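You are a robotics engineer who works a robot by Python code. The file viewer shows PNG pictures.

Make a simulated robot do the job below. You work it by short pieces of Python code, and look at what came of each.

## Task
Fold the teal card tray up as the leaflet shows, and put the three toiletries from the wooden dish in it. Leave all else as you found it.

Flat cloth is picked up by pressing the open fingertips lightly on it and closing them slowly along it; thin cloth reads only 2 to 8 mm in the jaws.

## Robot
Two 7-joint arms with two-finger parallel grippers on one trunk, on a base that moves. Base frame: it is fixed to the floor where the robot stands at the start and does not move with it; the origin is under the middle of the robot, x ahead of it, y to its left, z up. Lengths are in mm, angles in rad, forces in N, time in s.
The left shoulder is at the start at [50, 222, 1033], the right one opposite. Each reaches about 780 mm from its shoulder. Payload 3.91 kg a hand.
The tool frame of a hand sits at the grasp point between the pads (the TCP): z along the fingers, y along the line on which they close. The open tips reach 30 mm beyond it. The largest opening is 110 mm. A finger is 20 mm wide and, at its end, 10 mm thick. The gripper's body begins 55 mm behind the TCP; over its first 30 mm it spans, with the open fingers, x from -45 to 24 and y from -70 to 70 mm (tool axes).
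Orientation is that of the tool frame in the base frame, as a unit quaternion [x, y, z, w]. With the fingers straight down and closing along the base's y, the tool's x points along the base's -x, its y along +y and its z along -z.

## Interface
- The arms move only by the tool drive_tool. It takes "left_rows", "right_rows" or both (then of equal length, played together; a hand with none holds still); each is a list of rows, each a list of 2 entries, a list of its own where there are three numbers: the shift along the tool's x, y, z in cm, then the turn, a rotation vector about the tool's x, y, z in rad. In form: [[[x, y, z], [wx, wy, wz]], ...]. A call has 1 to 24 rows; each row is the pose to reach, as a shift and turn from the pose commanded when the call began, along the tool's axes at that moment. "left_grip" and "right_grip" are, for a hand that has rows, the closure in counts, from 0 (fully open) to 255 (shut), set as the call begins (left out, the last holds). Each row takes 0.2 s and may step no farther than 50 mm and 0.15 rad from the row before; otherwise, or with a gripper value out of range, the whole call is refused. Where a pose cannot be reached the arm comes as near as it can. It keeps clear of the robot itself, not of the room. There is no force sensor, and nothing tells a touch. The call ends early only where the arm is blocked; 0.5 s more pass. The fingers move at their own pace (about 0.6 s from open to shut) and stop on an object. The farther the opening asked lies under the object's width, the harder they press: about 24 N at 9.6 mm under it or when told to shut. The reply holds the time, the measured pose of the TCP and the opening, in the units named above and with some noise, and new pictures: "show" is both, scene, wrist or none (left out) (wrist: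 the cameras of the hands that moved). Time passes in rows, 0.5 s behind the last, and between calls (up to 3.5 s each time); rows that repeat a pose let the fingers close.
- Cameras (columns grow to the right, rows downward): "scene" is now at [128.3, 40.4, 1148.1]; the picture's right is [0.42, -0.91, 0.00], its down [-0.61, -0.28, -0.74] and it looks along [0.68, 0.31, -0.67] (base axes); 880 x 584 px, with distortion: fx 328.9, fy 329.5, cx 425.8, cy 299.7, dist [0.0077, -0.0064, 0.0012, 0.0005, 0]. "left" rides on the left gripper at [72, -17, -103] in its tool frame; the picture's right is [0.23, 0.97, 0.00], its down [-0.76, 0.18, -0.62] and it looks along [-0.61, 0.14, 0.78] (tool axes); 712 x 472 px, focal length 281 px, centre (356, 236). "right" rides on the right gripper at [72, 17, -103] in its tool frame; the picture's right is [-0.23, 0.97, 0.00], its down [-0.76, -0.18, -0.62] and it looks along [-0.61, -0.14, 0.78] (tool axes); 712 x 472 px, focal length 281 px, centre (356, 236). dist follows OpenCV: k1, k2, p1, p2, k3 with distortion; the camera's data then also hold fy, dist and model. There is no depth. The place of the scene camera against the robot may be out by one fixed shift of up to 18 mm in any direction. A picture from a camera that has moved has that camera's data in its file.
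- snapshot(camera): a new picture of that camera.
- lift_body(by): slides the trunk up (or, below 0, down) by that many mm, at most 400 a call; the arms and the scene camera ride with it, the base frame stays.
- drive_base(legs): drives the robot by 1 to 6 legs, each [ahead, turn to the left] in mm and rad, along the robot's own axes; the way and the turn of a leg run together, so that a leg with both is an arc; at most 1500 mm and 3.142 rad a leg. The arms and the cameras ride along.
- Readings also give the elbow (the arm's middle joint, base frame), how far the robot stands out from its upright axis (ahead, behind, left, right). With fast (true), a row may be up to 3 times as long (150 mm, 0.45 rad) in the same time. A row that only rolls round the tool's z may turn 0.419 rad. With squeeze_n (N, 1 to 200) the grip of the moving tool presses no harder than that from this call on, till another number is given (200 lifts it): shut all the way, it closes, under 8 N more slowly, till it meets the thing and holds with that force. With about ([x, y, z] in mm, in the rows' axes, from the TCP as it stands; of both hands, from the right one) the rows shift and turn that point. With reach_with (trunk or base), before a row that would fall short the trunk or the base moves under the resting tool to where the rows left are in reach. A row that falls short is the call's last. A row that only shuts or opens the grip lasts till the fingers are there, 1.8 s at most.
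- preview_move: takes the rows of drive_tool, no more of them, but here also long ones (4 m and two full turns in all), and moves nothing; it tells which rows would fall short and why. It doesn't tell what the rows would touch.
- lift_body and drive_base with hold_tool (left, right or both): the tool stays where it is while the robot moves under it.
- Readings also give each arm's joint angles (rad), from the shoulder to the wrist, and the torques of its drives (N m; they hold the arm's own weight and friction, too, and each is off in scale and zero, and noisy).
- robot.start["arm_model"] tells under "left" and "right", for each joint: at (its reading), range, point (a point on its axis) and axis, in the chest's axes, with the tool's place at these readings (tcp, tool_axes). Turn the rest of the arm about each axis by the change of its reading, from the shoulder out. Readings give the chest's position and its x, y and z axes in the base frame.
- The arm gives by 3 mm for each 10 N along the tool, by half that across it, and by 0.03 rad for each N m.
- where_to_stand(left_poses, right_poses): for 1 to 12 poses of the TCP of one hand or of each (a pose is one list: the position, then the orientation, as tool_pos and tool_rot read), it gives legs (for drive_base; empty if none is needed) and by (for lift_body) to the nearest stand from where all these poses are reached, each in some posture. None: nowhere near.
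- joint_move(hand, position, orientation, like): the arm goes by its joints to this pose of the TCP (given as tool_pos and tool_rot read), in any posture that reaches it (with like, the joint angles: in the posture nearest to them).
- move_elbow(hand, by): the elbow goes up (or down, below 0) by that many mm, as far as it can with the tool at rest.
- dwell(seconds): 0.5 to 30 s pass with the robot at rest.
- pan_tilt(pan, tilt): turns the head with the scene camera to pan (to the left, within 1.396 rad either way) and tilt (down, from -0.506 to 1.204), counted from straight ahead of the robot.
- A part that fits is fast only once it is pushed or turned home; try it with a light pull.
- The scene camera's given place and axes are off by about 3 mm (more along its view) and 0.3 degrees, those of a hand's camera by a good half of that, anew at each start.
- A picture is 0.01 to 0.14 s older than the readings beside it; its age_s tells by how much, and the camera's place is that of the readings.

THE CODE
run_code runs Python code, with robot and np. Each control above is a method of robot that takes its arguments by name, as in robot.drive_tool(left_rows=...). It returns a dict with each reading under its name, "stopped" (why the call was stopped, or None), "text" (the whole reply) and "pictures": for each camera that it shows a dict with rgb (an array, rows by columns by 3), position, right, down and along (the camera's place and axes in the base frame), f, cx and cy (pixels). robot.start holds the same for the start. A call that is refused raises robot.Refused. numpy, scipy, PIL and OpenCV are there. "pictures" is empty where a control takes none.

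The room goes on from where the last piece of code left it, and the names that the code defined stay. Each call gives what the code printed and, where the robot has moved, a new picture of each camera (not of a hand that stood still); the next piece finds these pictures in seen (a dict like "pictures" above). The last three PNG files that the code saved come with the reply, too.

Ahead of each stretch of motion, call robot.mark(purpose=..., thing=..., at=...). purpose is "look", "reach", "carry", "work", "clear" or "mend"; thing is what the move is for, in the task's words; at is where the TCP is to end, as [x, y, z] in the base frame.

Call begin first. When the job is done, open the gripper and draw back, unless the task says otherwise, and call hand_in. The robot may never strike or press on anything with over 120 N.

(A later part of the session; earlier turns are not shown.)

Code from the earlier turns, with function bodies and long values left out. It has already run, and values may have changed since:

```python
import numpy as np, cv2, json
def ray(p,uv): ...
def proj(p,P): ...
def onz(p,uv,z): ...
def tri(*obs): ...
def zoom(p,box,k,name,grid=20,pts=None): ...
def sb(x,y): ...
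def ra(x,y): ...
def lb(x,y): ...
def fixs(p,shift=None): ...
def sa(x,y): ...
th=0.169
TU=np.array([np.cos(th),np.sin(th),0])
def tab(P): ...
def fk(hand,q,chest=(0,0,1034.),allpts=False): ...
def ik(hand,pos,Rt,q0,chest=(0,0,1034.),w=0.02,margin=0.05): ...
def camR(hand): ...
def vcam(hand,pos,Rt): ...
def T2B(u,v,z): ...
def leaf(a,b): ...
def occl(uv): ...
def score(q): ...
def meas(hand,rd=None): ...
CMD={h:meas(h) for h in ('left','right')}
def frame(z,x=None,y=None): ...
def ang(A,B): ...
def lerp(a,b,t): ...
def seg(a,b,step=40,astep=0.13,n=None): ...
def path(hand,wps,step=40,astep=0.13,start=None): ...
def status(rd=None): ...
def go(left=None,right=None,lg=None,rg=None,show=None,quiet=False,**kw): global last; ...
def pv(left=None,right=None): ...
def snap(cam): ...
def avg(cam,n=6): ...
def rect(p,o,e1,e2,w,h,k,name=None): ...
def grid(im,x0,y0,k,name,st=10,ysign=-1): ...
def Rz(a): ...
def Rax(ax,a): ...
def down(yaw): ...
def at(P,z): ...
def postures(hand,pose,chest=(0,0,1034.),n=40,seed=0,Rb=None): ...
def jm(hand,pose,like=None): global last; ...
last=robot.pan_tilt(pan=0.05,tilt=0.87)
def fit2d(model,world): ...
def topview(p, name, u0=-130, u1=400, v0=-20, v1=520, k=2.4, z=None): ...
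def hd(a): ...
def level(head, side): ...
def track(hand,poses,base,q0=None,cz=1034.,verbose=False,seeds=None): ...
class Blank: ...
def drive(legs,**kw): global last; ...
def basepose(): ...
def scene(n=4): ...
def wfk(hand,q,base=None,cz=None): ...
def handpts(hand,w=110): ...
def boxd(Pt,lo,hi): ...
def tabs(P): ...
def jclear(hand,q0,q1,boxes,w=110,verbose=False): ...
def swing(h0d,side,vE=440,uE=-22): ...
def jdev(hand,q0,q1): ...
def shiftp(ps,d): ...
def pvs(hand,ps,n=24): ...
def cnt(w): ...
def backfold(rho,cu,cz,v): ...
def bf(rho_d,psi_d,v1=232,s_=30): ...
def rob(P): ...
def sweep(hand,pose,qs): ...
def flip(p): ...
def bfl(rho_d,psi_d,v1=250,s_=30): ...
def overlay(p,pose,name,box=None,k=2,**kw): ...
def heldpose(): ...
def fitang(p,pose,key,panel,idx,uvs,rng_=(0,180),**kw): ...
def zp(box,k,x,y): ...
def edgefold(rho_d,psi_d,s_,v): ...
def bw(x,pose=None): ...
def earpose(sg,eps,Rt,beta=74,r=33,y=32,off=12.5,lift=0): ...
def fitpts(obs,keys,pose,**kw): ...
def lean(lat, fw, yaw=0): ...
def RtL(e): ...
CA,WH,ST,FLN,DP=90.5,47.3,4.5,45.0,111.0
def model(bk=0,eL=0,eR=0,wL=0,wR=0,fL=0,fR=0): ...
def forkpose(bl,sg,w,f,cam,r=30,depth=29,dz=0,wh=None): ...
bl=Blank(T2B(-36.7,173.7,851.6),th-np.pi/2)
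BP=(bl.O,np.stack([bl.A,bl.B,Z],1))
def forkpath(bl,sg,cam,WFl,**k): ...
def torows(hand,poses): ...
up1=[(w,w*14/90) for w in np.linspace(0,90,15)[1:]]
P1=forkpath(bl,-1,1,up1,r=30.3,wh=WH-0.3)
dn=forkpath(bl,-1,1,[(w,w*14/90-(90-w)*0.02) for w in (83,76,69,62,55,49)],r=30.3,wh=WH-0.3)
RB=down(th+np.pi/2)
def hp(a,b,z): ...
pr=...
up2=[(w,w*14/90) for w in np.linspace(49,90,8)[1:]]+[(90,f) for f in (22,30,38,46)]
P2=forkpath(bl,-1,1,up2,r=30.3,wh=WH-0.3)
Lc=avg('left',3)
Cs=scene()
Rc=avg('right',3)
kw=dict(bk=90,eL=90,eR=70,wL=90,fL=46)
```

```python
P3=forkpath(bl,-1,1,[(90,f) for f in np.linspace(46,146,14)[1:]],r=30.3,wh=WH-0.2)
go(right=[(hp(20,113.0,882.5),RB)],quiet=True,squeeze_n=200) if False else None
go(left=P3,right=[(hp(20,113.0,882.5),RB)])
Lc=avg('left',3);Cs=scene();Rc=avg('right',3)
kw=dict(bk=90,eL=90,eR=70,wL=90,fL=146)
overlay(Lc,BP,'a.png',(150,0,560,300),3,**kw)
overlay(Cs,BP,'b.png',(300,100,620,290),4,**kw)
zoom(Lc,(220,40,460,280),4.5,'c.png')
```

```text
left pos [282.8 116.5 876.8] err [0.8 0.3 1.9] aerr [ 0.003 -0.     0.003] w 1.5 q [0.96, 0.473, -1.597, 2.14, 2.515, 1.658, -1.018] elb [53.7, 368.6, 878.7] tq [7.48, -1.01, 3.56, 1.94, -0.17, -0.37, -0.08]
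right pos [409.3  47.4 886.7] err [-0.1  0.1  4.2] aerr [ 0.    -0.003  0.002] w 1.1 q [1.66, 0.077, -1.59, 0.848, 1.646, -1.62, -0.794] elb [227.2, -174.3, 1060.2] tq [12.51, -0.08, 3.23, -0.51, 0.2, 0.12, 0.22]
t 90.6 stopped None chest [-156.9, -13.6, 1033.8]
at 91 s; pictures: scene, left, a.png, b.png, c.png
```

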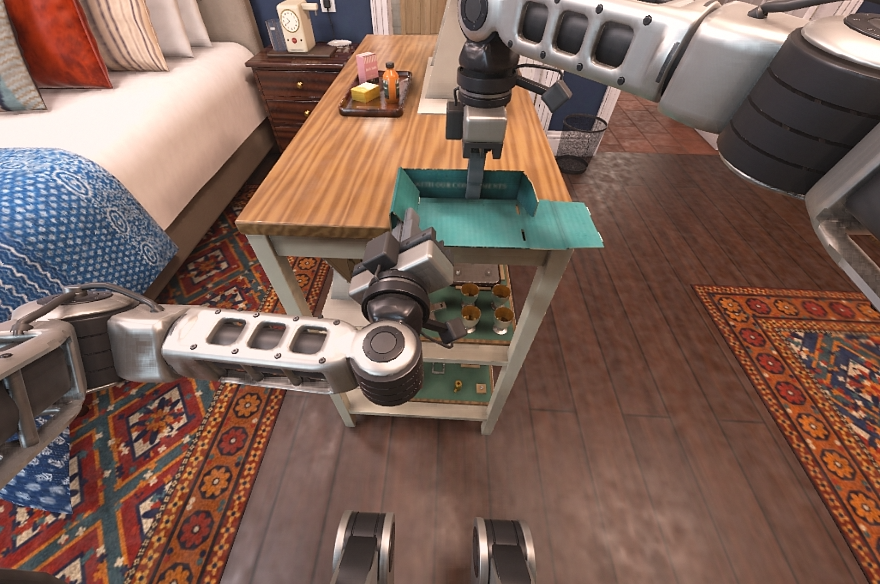

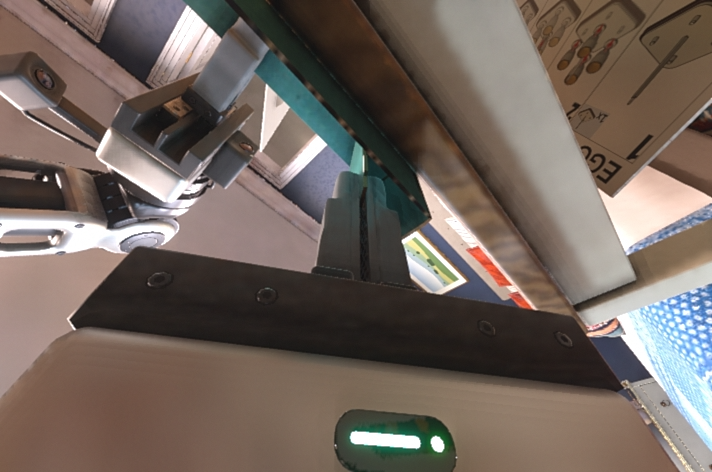

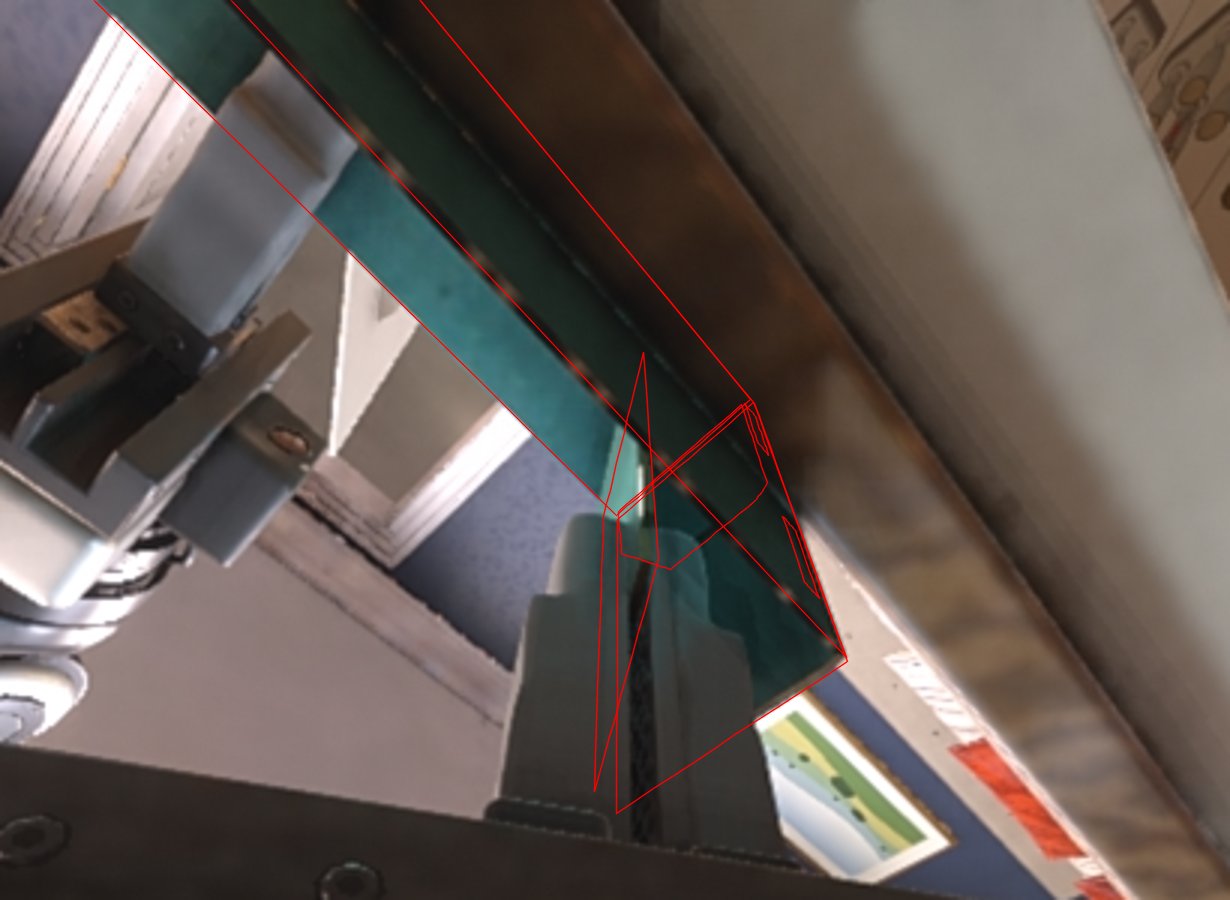

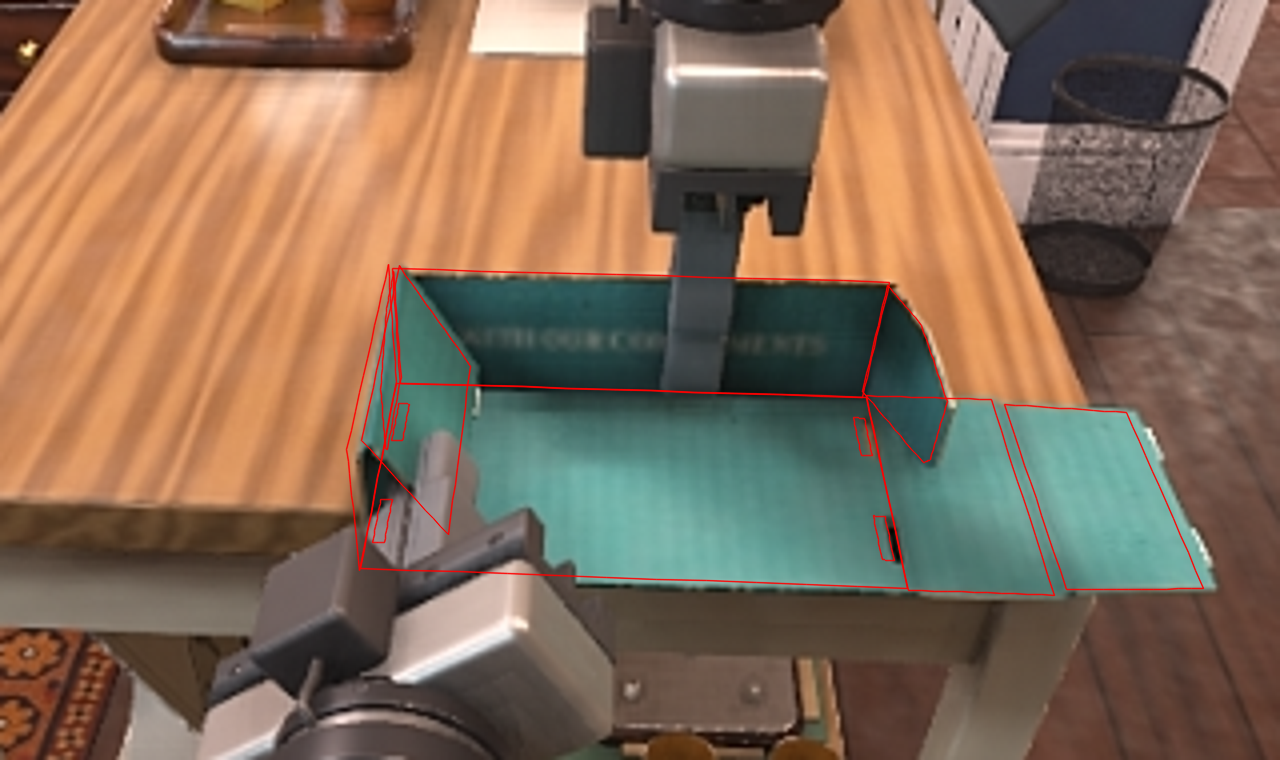

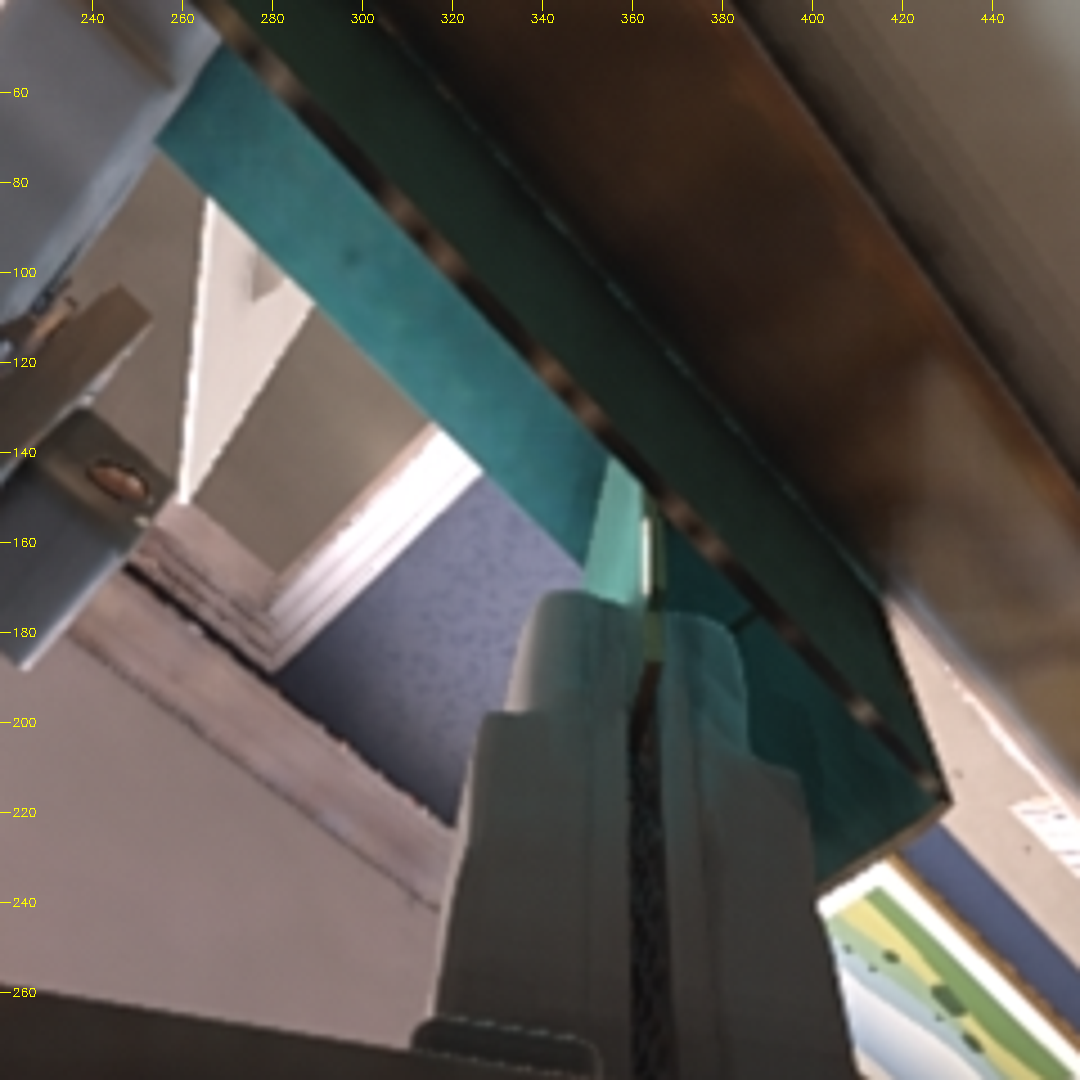

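```python
RS=down(th)
pr=[(hp(20,113,886),RB),(hp(20,113,887),RB)]
pr+=path('right',[(hp(20,114,940),RB,27),(hp(-77,58,942),RS,30,0.14)],start=pr[-1])
dsc=path('right',[(hp(-76.5,58,905),RS,18),(hp(-75.3,58,884),RS,10)],start=pr[-1])
print(pvs('right',pr+dsc))
robot.mark(purpose="reach",thing="teal card tray: left double wall, to press its tabs home",at=dsc[-1][0].tolist())
go(right=pr,left=[CMD['left']],rg=cnt(36),squeeze_n=200)
Lc=avg('left',3);Cs=scene();Rc=avg('right',3)
kw=dict(bk=84,eL=90,eR=70,wL=90,fL=146)
overlay(Lc,BP,'a.png',(150,0,560,300),3,**kw)
overlay(Cs,BP,'b.png',(300,100,620,290),4,**kw)
overlay(Rc,BP,'c.png',(150,0,560,300),3,**kw)
```

```text
every row is in reach
left pos [283.1 115.9 876.1] err [ 1.1 -0.3  1.2] aerr [ 0.009 -0.008  0.002] w 1.3 q [0.958, 0.473, -1.604, 2.131, 2.503, 1.655, -1.011] elb [54.5, 368.1, 878.7] tq [7.53, 0.49, 3.32, 1.94, -0.16, -0.13, -0.01]
right pos [338.8 134.3 943.4] err [-0.   0.6  1.4] aerr [ 0.    -0.004 -0.003] w 35.0 q [1.763, -0.115, -1.545, 0.86, 1.712, -1.696, 0.993] elb [205.7, -119.4, 1094.9] tq [14.62, 2.2, 4.67, -0.41, 0.01, -0.02, 0.11]
t 94.3 stopped None chest [-155.9, -14.0, 1037.0]
at 94 s; pictures: scene, right, a.png, b.png, c.png
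```

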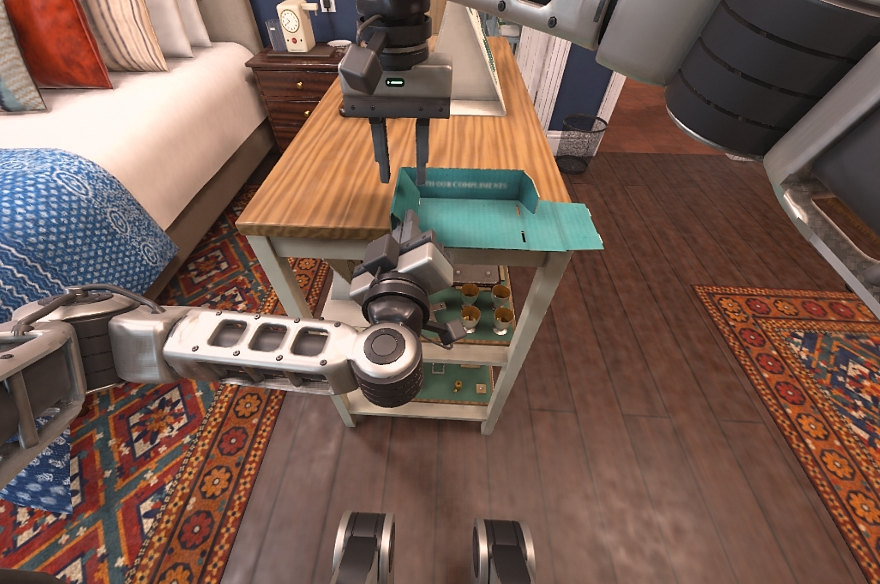

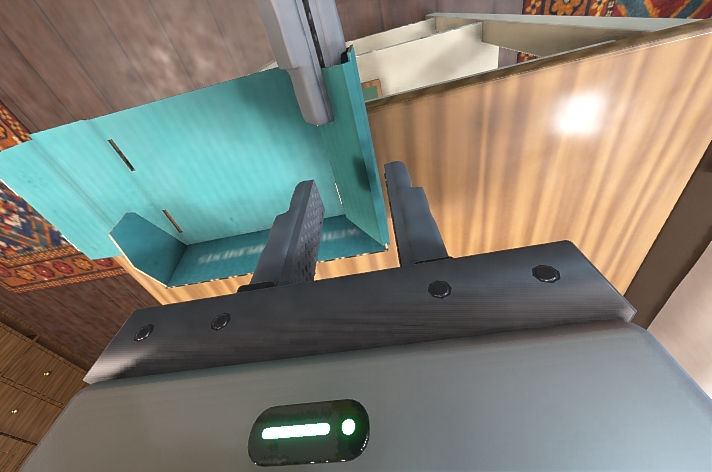

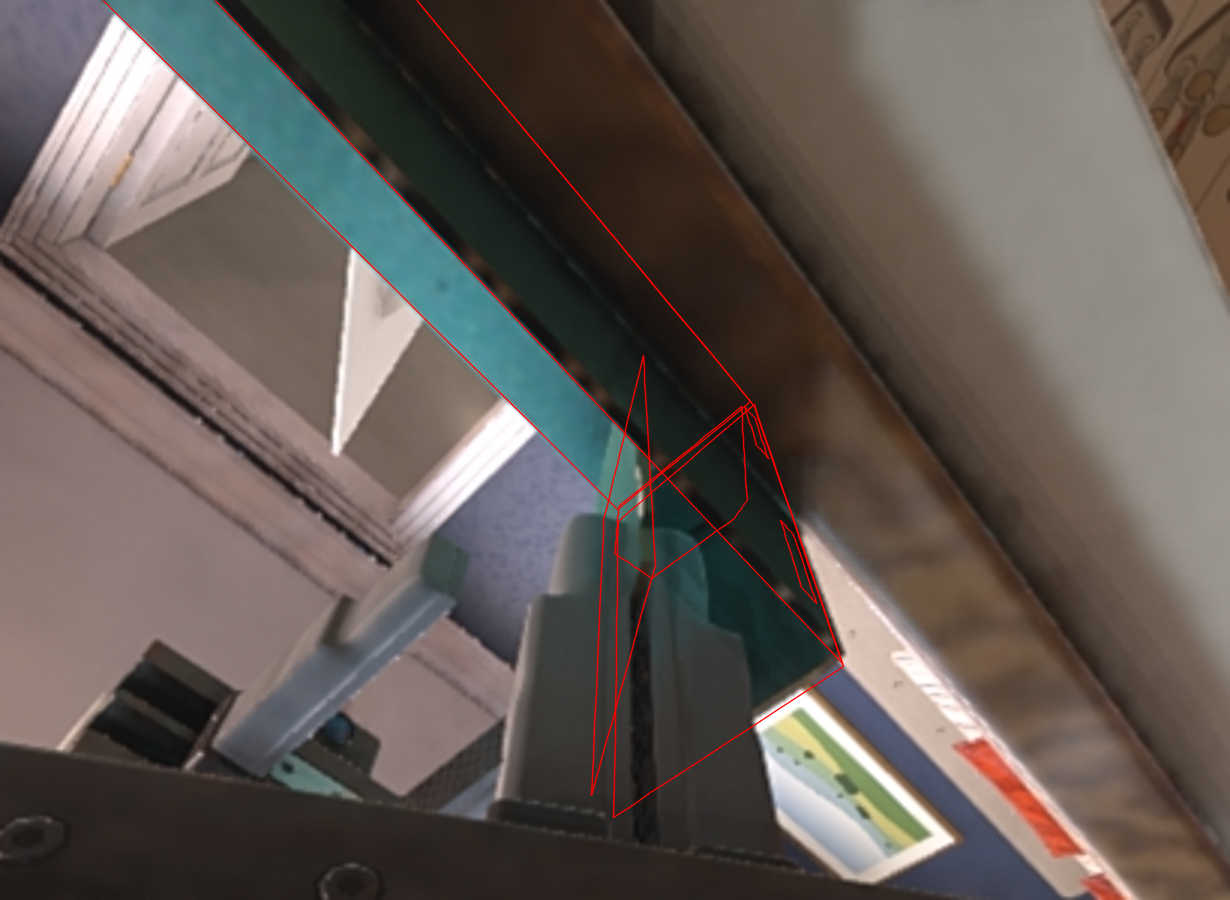

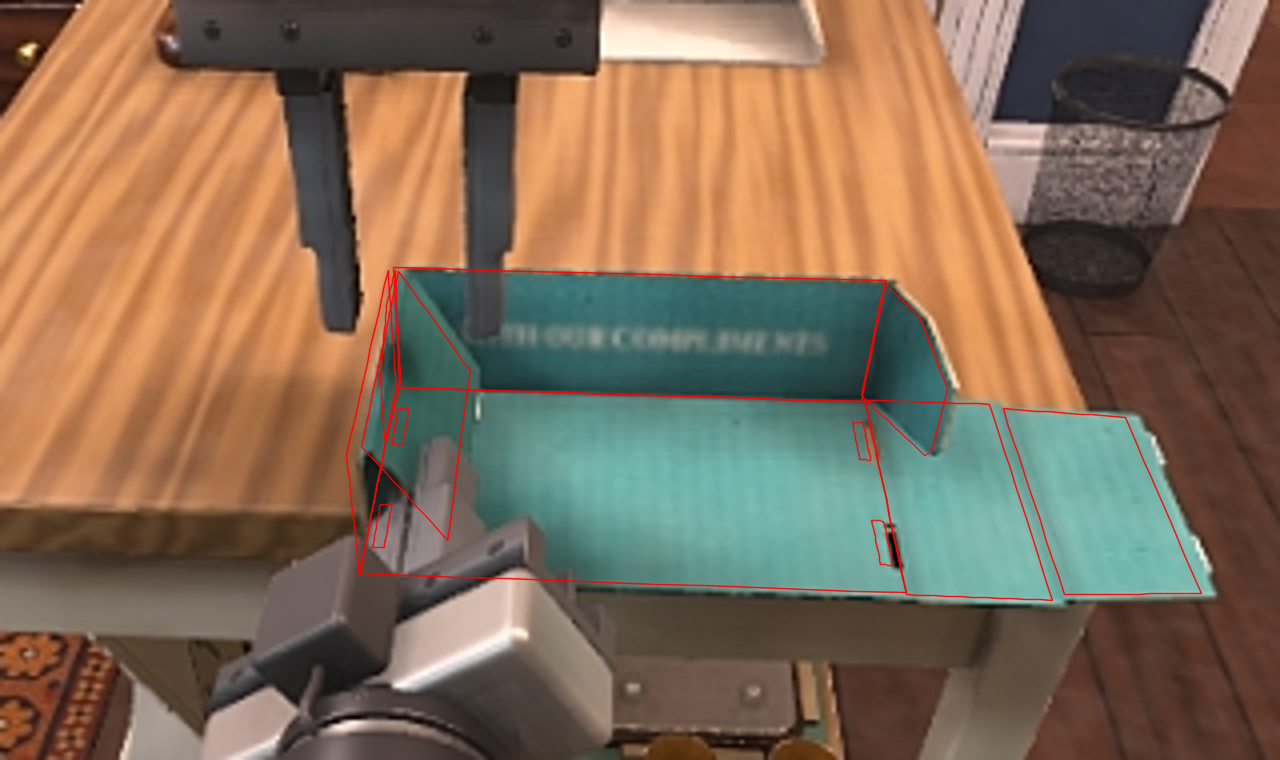

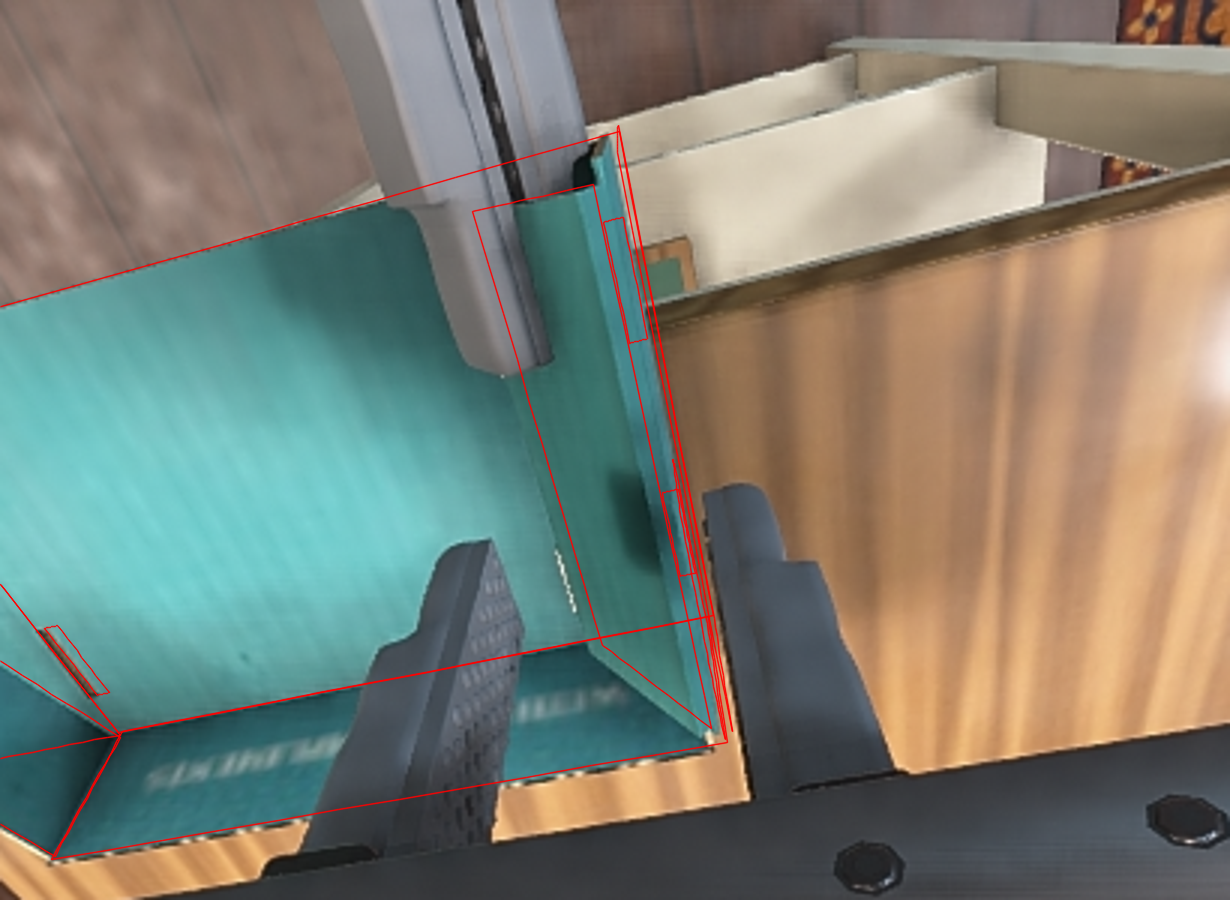

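```python
dsc=path('right',[(hp(-76,58,905),RS,18),(hp(-74.3,58,890),RS,8),(hp(-74.3,58,884.5),RS,6)])
go(right=dsc)
Rc=avg('right',3);Lc=avg('left',3)
zoom(Rc,(200,0,500,280),4,'a.png');zoom(Lc,(220,40,460,280),4,'b.png')
```

```text
left pos [283.1 115.9 876.1] err [ 1.1 -0.3  1.2] aerr [ 0.009 -0.008  0.002] w 1.3 q [0.96, 0.475, -1.6, 2.136, 2.506, 1.656, -1.016] elb [54.3, 371.0, 876.5] tq [7.52, 0.02, 3.29, 1.86, -0.15, -0.06, 0.01]
right pos [338.6 131.4 885.2] err [-0.7  0.4  0.7] aerr [ 0.002 -0.004  0.003] w 35.0 q [1.679, -0.079, -1.613, 0.942, 1.686, -1.592, 1.025] elb [212.6, -128.6, 1066.8] tq [14.42, 1.39, 4.95, -0.78, -0.01, -0.04, 0.12]
t 95.9 stopped None chest [-155.7, -13.7, 1034.2]
at 96 s; pictures: scene, right, a.png, b.png
```

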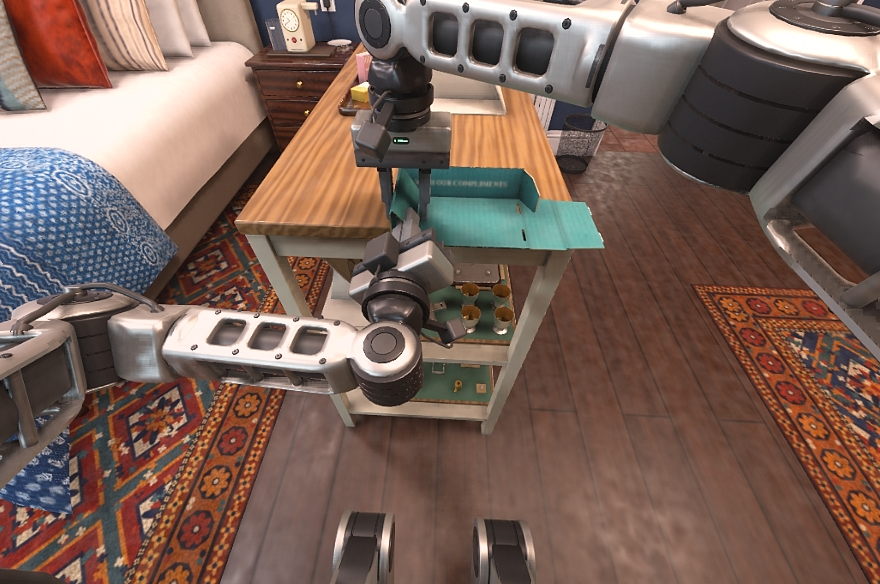

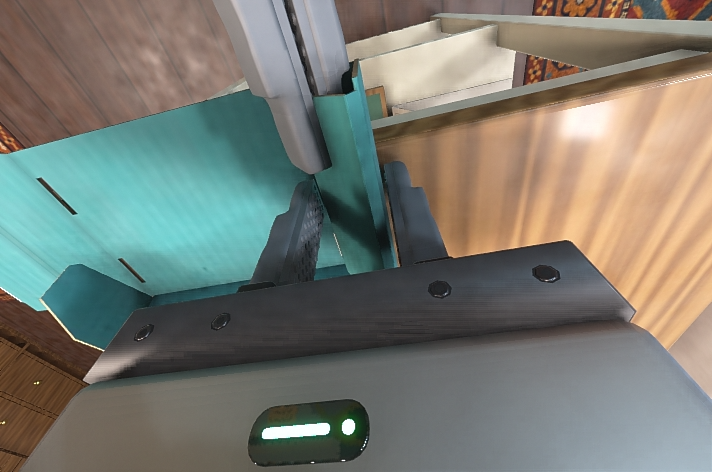

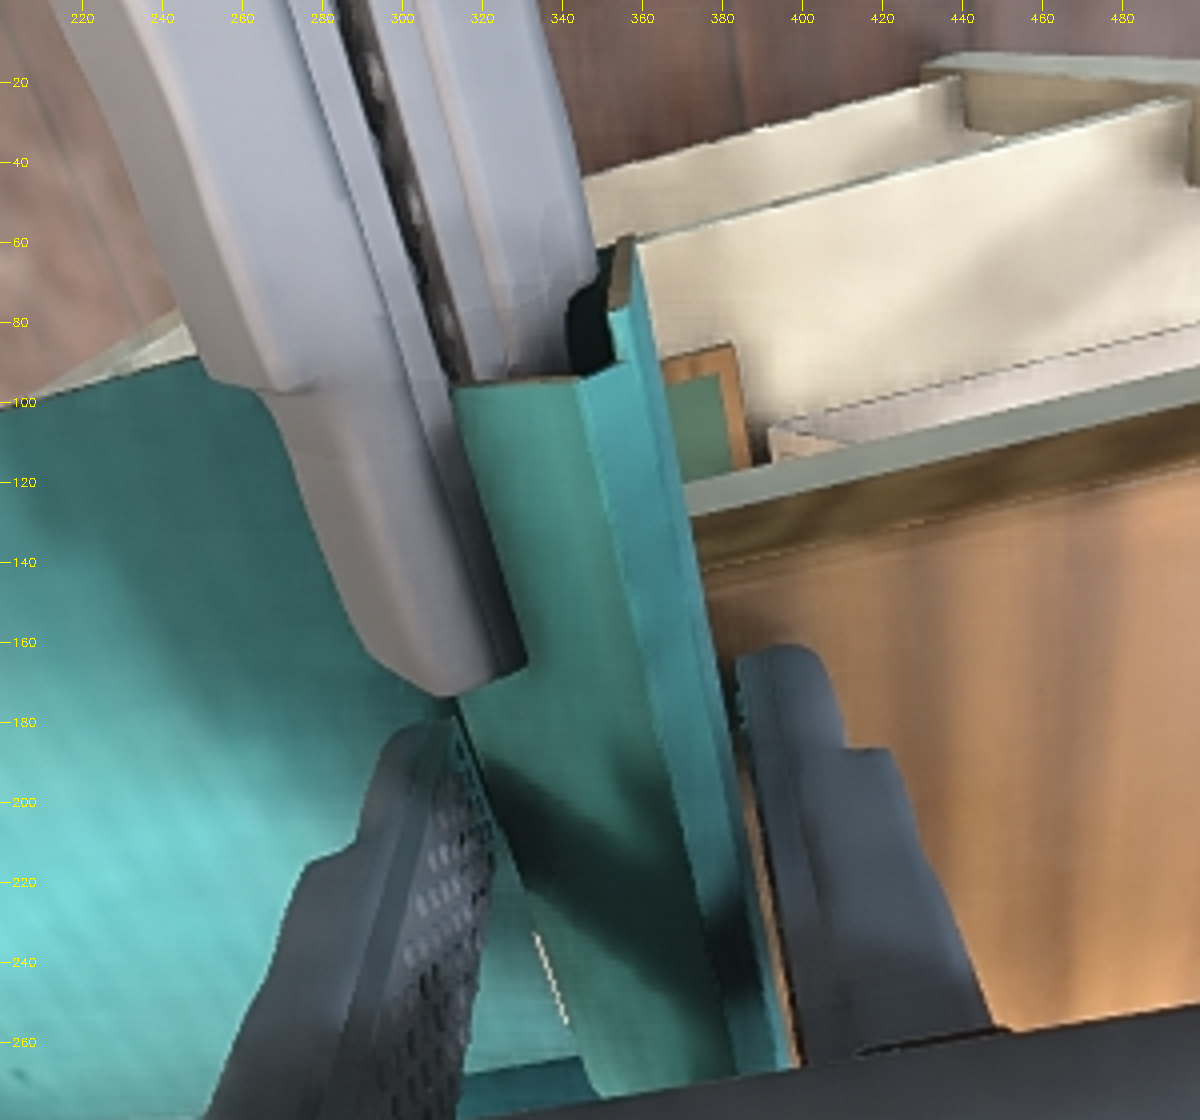

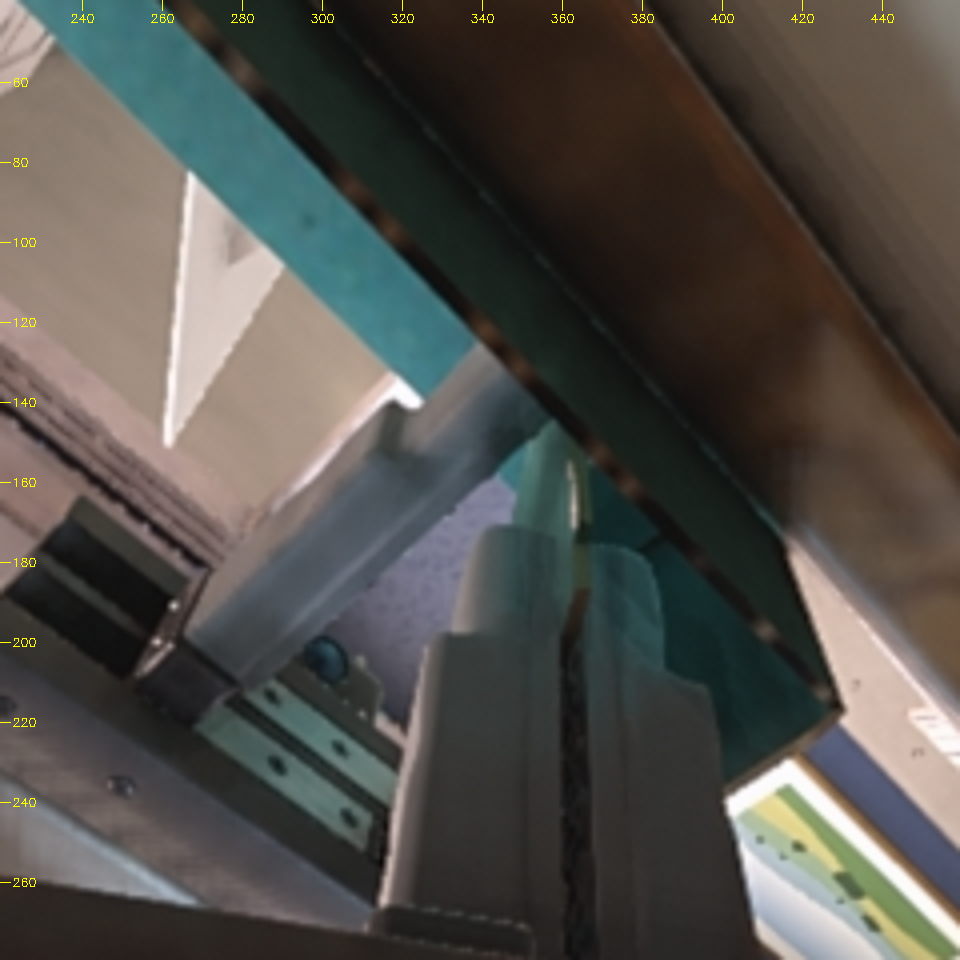

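```python
p0=CMD['left']
wd=[p0]*3+path('left',[(p0[0]-TU*14,None,7),(p0[0]-TU*48,None,17)])
robot.mark(purpose="clear",thing="teal card tray, left flap",at=wd[-1][0].tolist())
go(left=wd,right=[(hp(-74.3,58,879.7),RS)],lg=cnt(7))
Rc=avg('right',3);Lc=avg('left',3)
zoom(Rc,(200,0,500,280),4,'a.png');zoom(Lc,(220,40,460,280),4,'b.png')
```

```text
left pos [235.2 109.7 872.9] err [ 0.5  1.6 -2. ] aerr [-0.002  0.001  0.004] w 6.3 q [0.789, 0.471, -1.566, 2.258, 2.351, 1.717, -1.133] elb [27.0, 362.5, 840.8] tq [7.51, -1.22, 3.44, 2.56, -1.2, -0.14, 0.06]
right pos [338.6 130.9 882.3] err [-0.7 -0.1  2.6] aerr [ 0.    -0.004  0.001] w 35.0 q [1.672, -0.079, -1.614, 0.944, 1.681, -1.587, 1.026] elb [213.8, -129.5, 1067.1] tq [13.24, 1.11, 4.15, -0.43, 0.04, -0.02, 0.17]
t 97.9 stopped None chest [-154.9, -12.7, 1036.3]
at 98 s; pictures: scene, left, a.png, b.png
```

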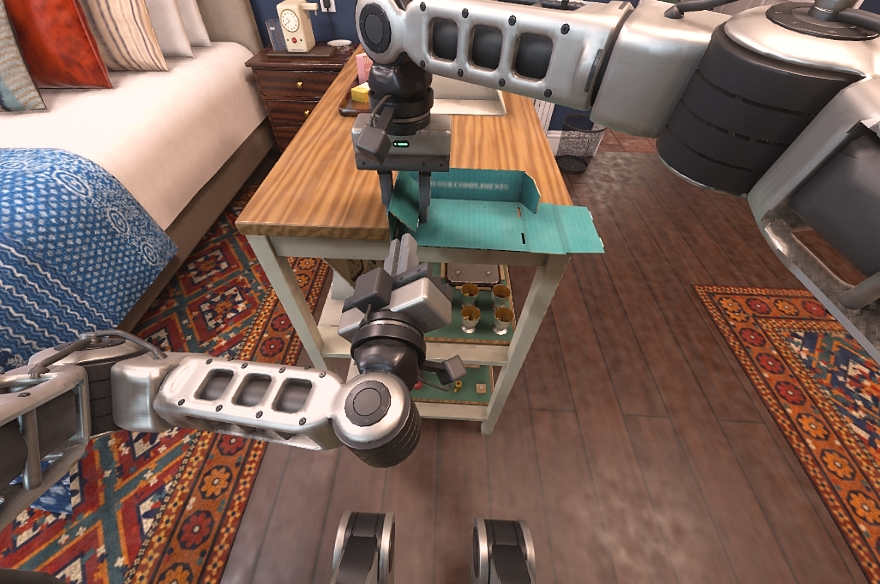

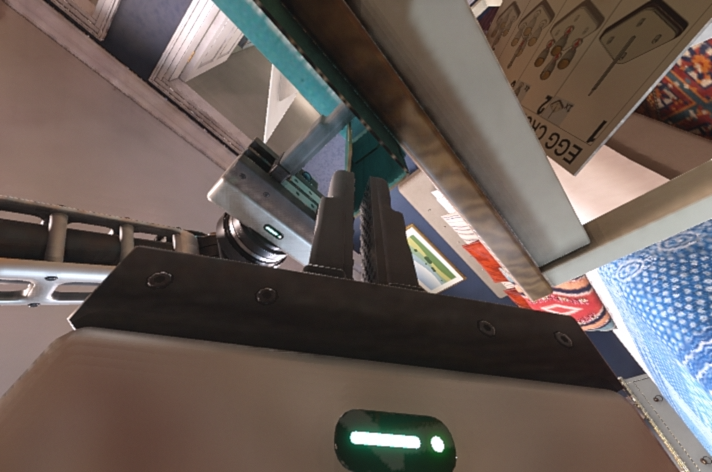

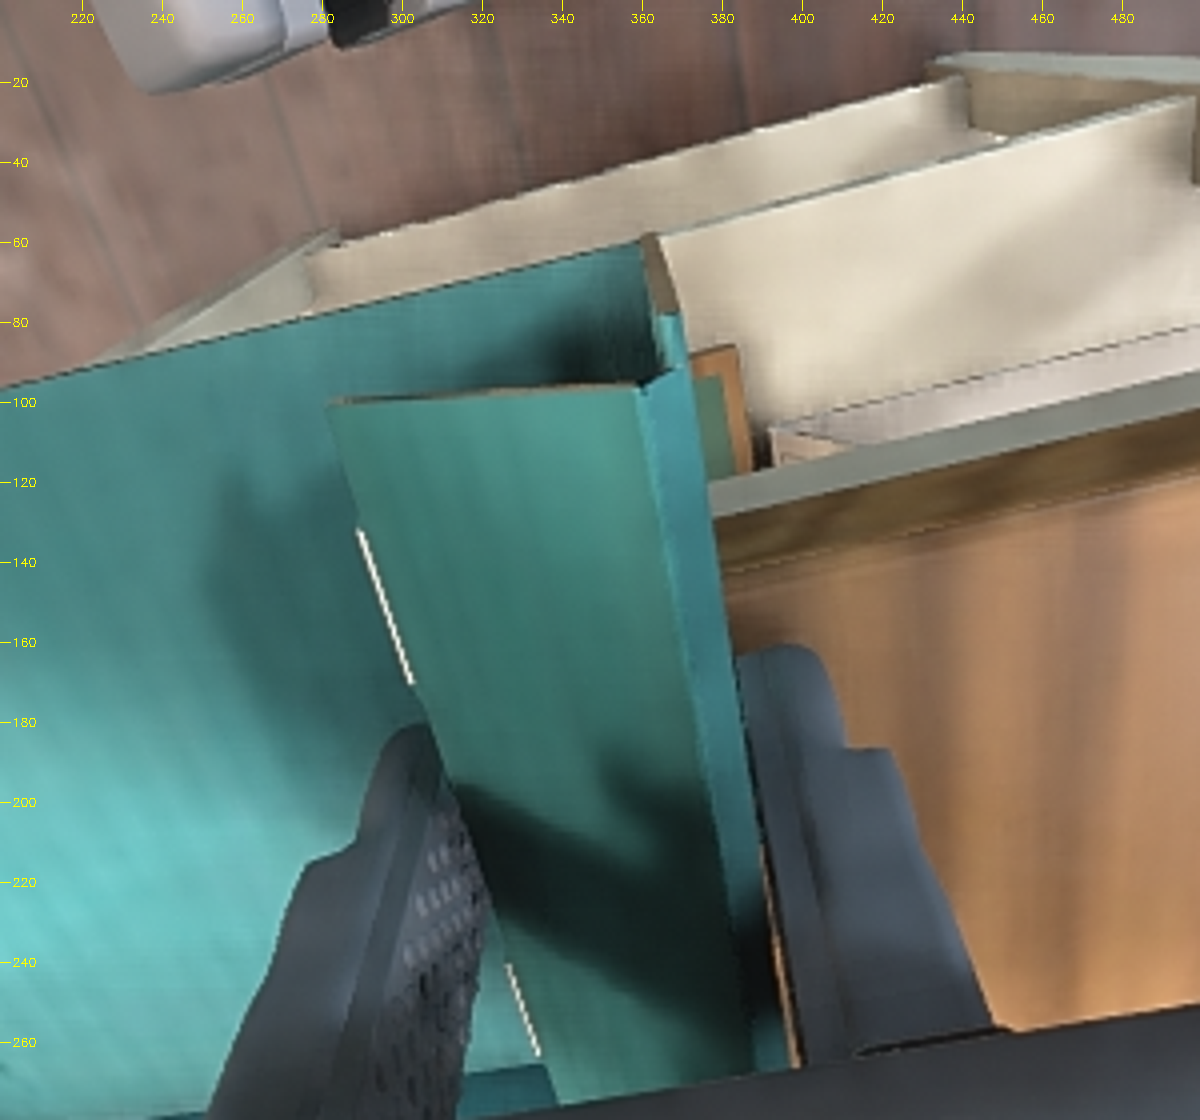

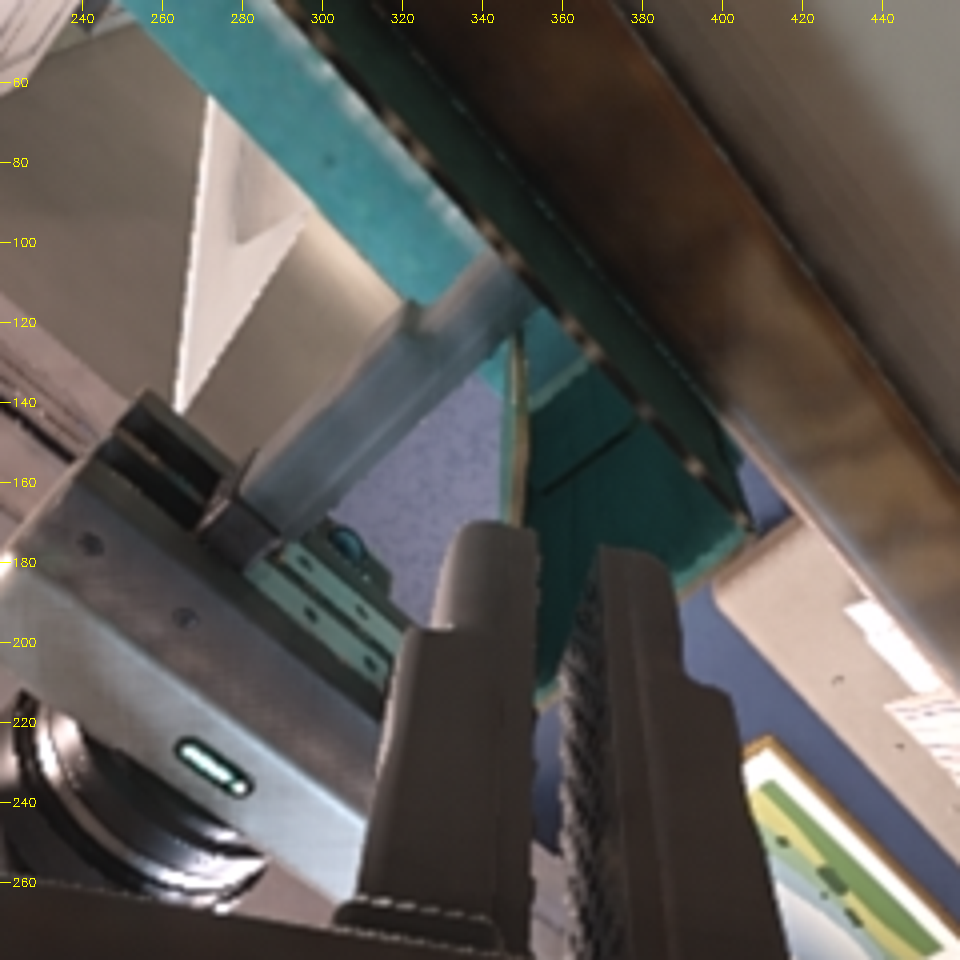

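```python
robot.mark(purpose="work",thing="teal card tray: press the left flap's tabs into their slots",at=hp(-88,58,884).tolist())
rows=[(hp(a,58,z),RS) for a,z in ((-74.3,885),(-77,885.5),(-82,885),(-86,884.5),(-88,884.3),(-88,884.3),(-88,884.3))]
go(right=rows,rg=255,squeeze_n=9)
Rc=avg('right',3);Lc=avg('left',3)
zoom(Rc,(200,0,500,280),4,'a.png');zoom(Lc,(280,60,460,240),5,'b.png')
```

```text
left pos [235.2 109.4 873.6] err [ 0.5  1.3 -1.3] aerr [-0.003  0.     0.003] w 6.3 q [0.789, 0.469, -1.566, 2.257, 2.351, 1.717, -1.131] elb [26.8, 363.6, 843.1] tq [7.47, -0.22, 3.74, 2.7, -1.11, -0.13, -0.02]
right pos [336.  144.9 884.5] err [-1.   0.3  0.2] aerr [-0.002  0.002 -0.001] w 26.4 q [1.674, -0.133, -1.606, 0.874, 1.679, -1.6, 1.014] elb [208.0, -114.6, 1063.3] tq [14.5, 1.33, 4.72, -0.59, 0.04, -0.05, 0.17]
t 99.8 stopped None chest [-154.7, -12.7, 1036.3]
at 100 s; pictures: scene, right, a.png, b.png
```

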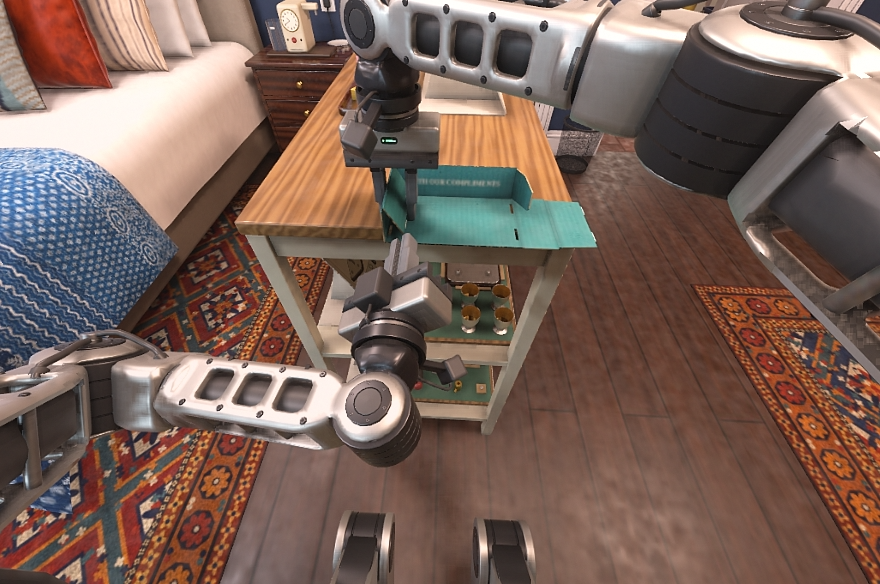

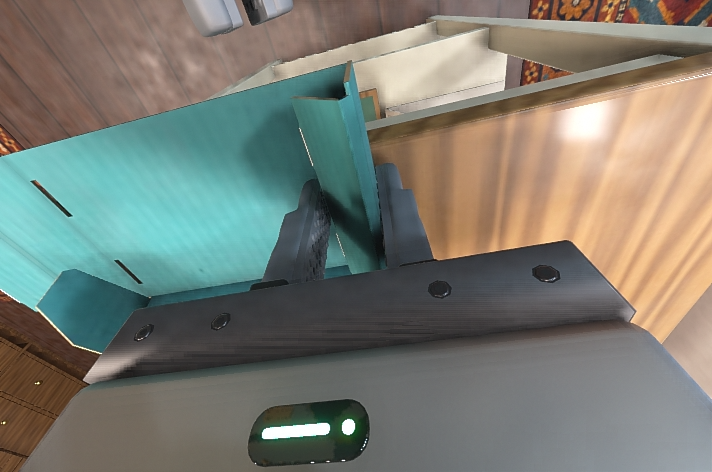

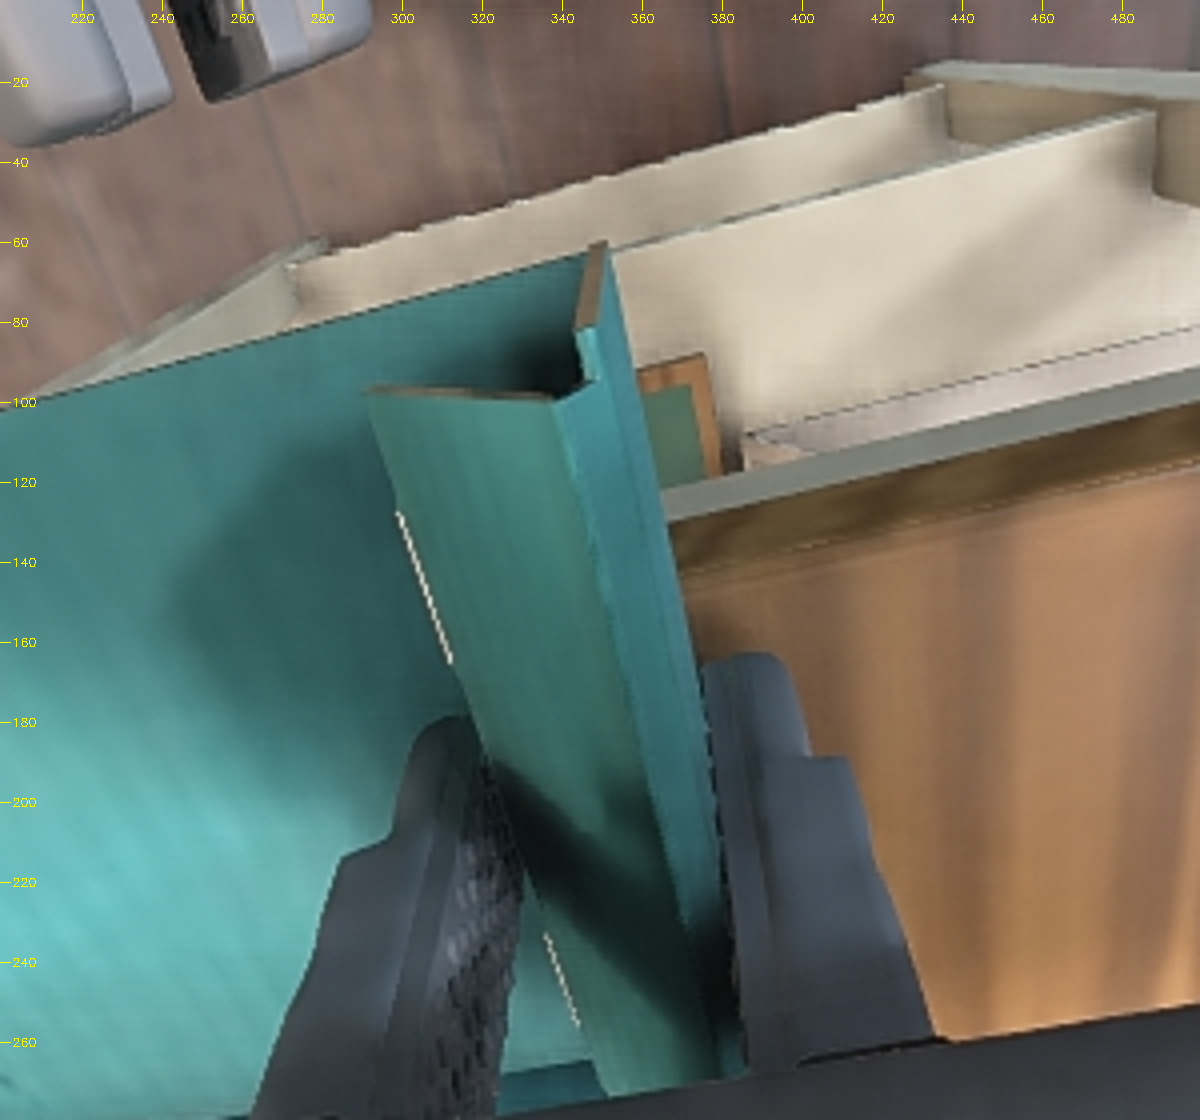

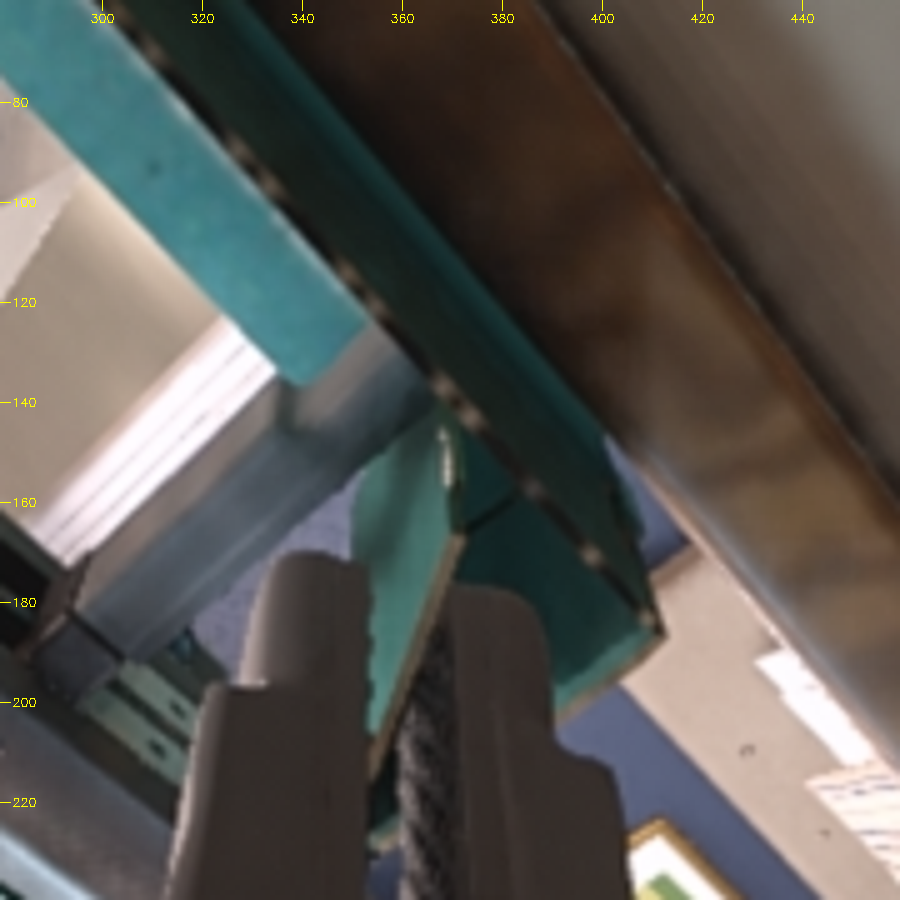

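```python
z=robot.snapshot(camera='right');print({k:v for k,v in z.items() if k not in('pictures','text')})
Rc=avg('right',4);Lc=avg('left',4);Cs=scene()
pts={'wall bottom front':((200+600/4-.5,243/4-.5),(280+662/5-.5,60+630/5-.5)),'flap tip front':((200+366/4-.5,390/4-.5),(280+458/5-.5,60+536/5-.5))}
def bc(P): return BP[1].T@(P-BP[0])
for k,(a,b) in pts.items():
    X,e=tri((Rc,a),(Lc,b));print(k,bc(X),e)
zoom(Cs,(360,140,620,270),5,'a.png')
g=np.clip((Lc['rgb']/255.)**0.55*255,0,255).astype(np.uint8);zoom({**Lc,'rgb':g},(300,90,440,240),7,'b.png')
```

```text
{'stopped': None, 'taken': ''}
wall bottom front [-99.059   0.06    1.709] [0.4, 0.4]
flap tip front [-74.471   5.498  13.608] [1.1, 1.1]
at 100 s; pictures: a.png, b.png
```

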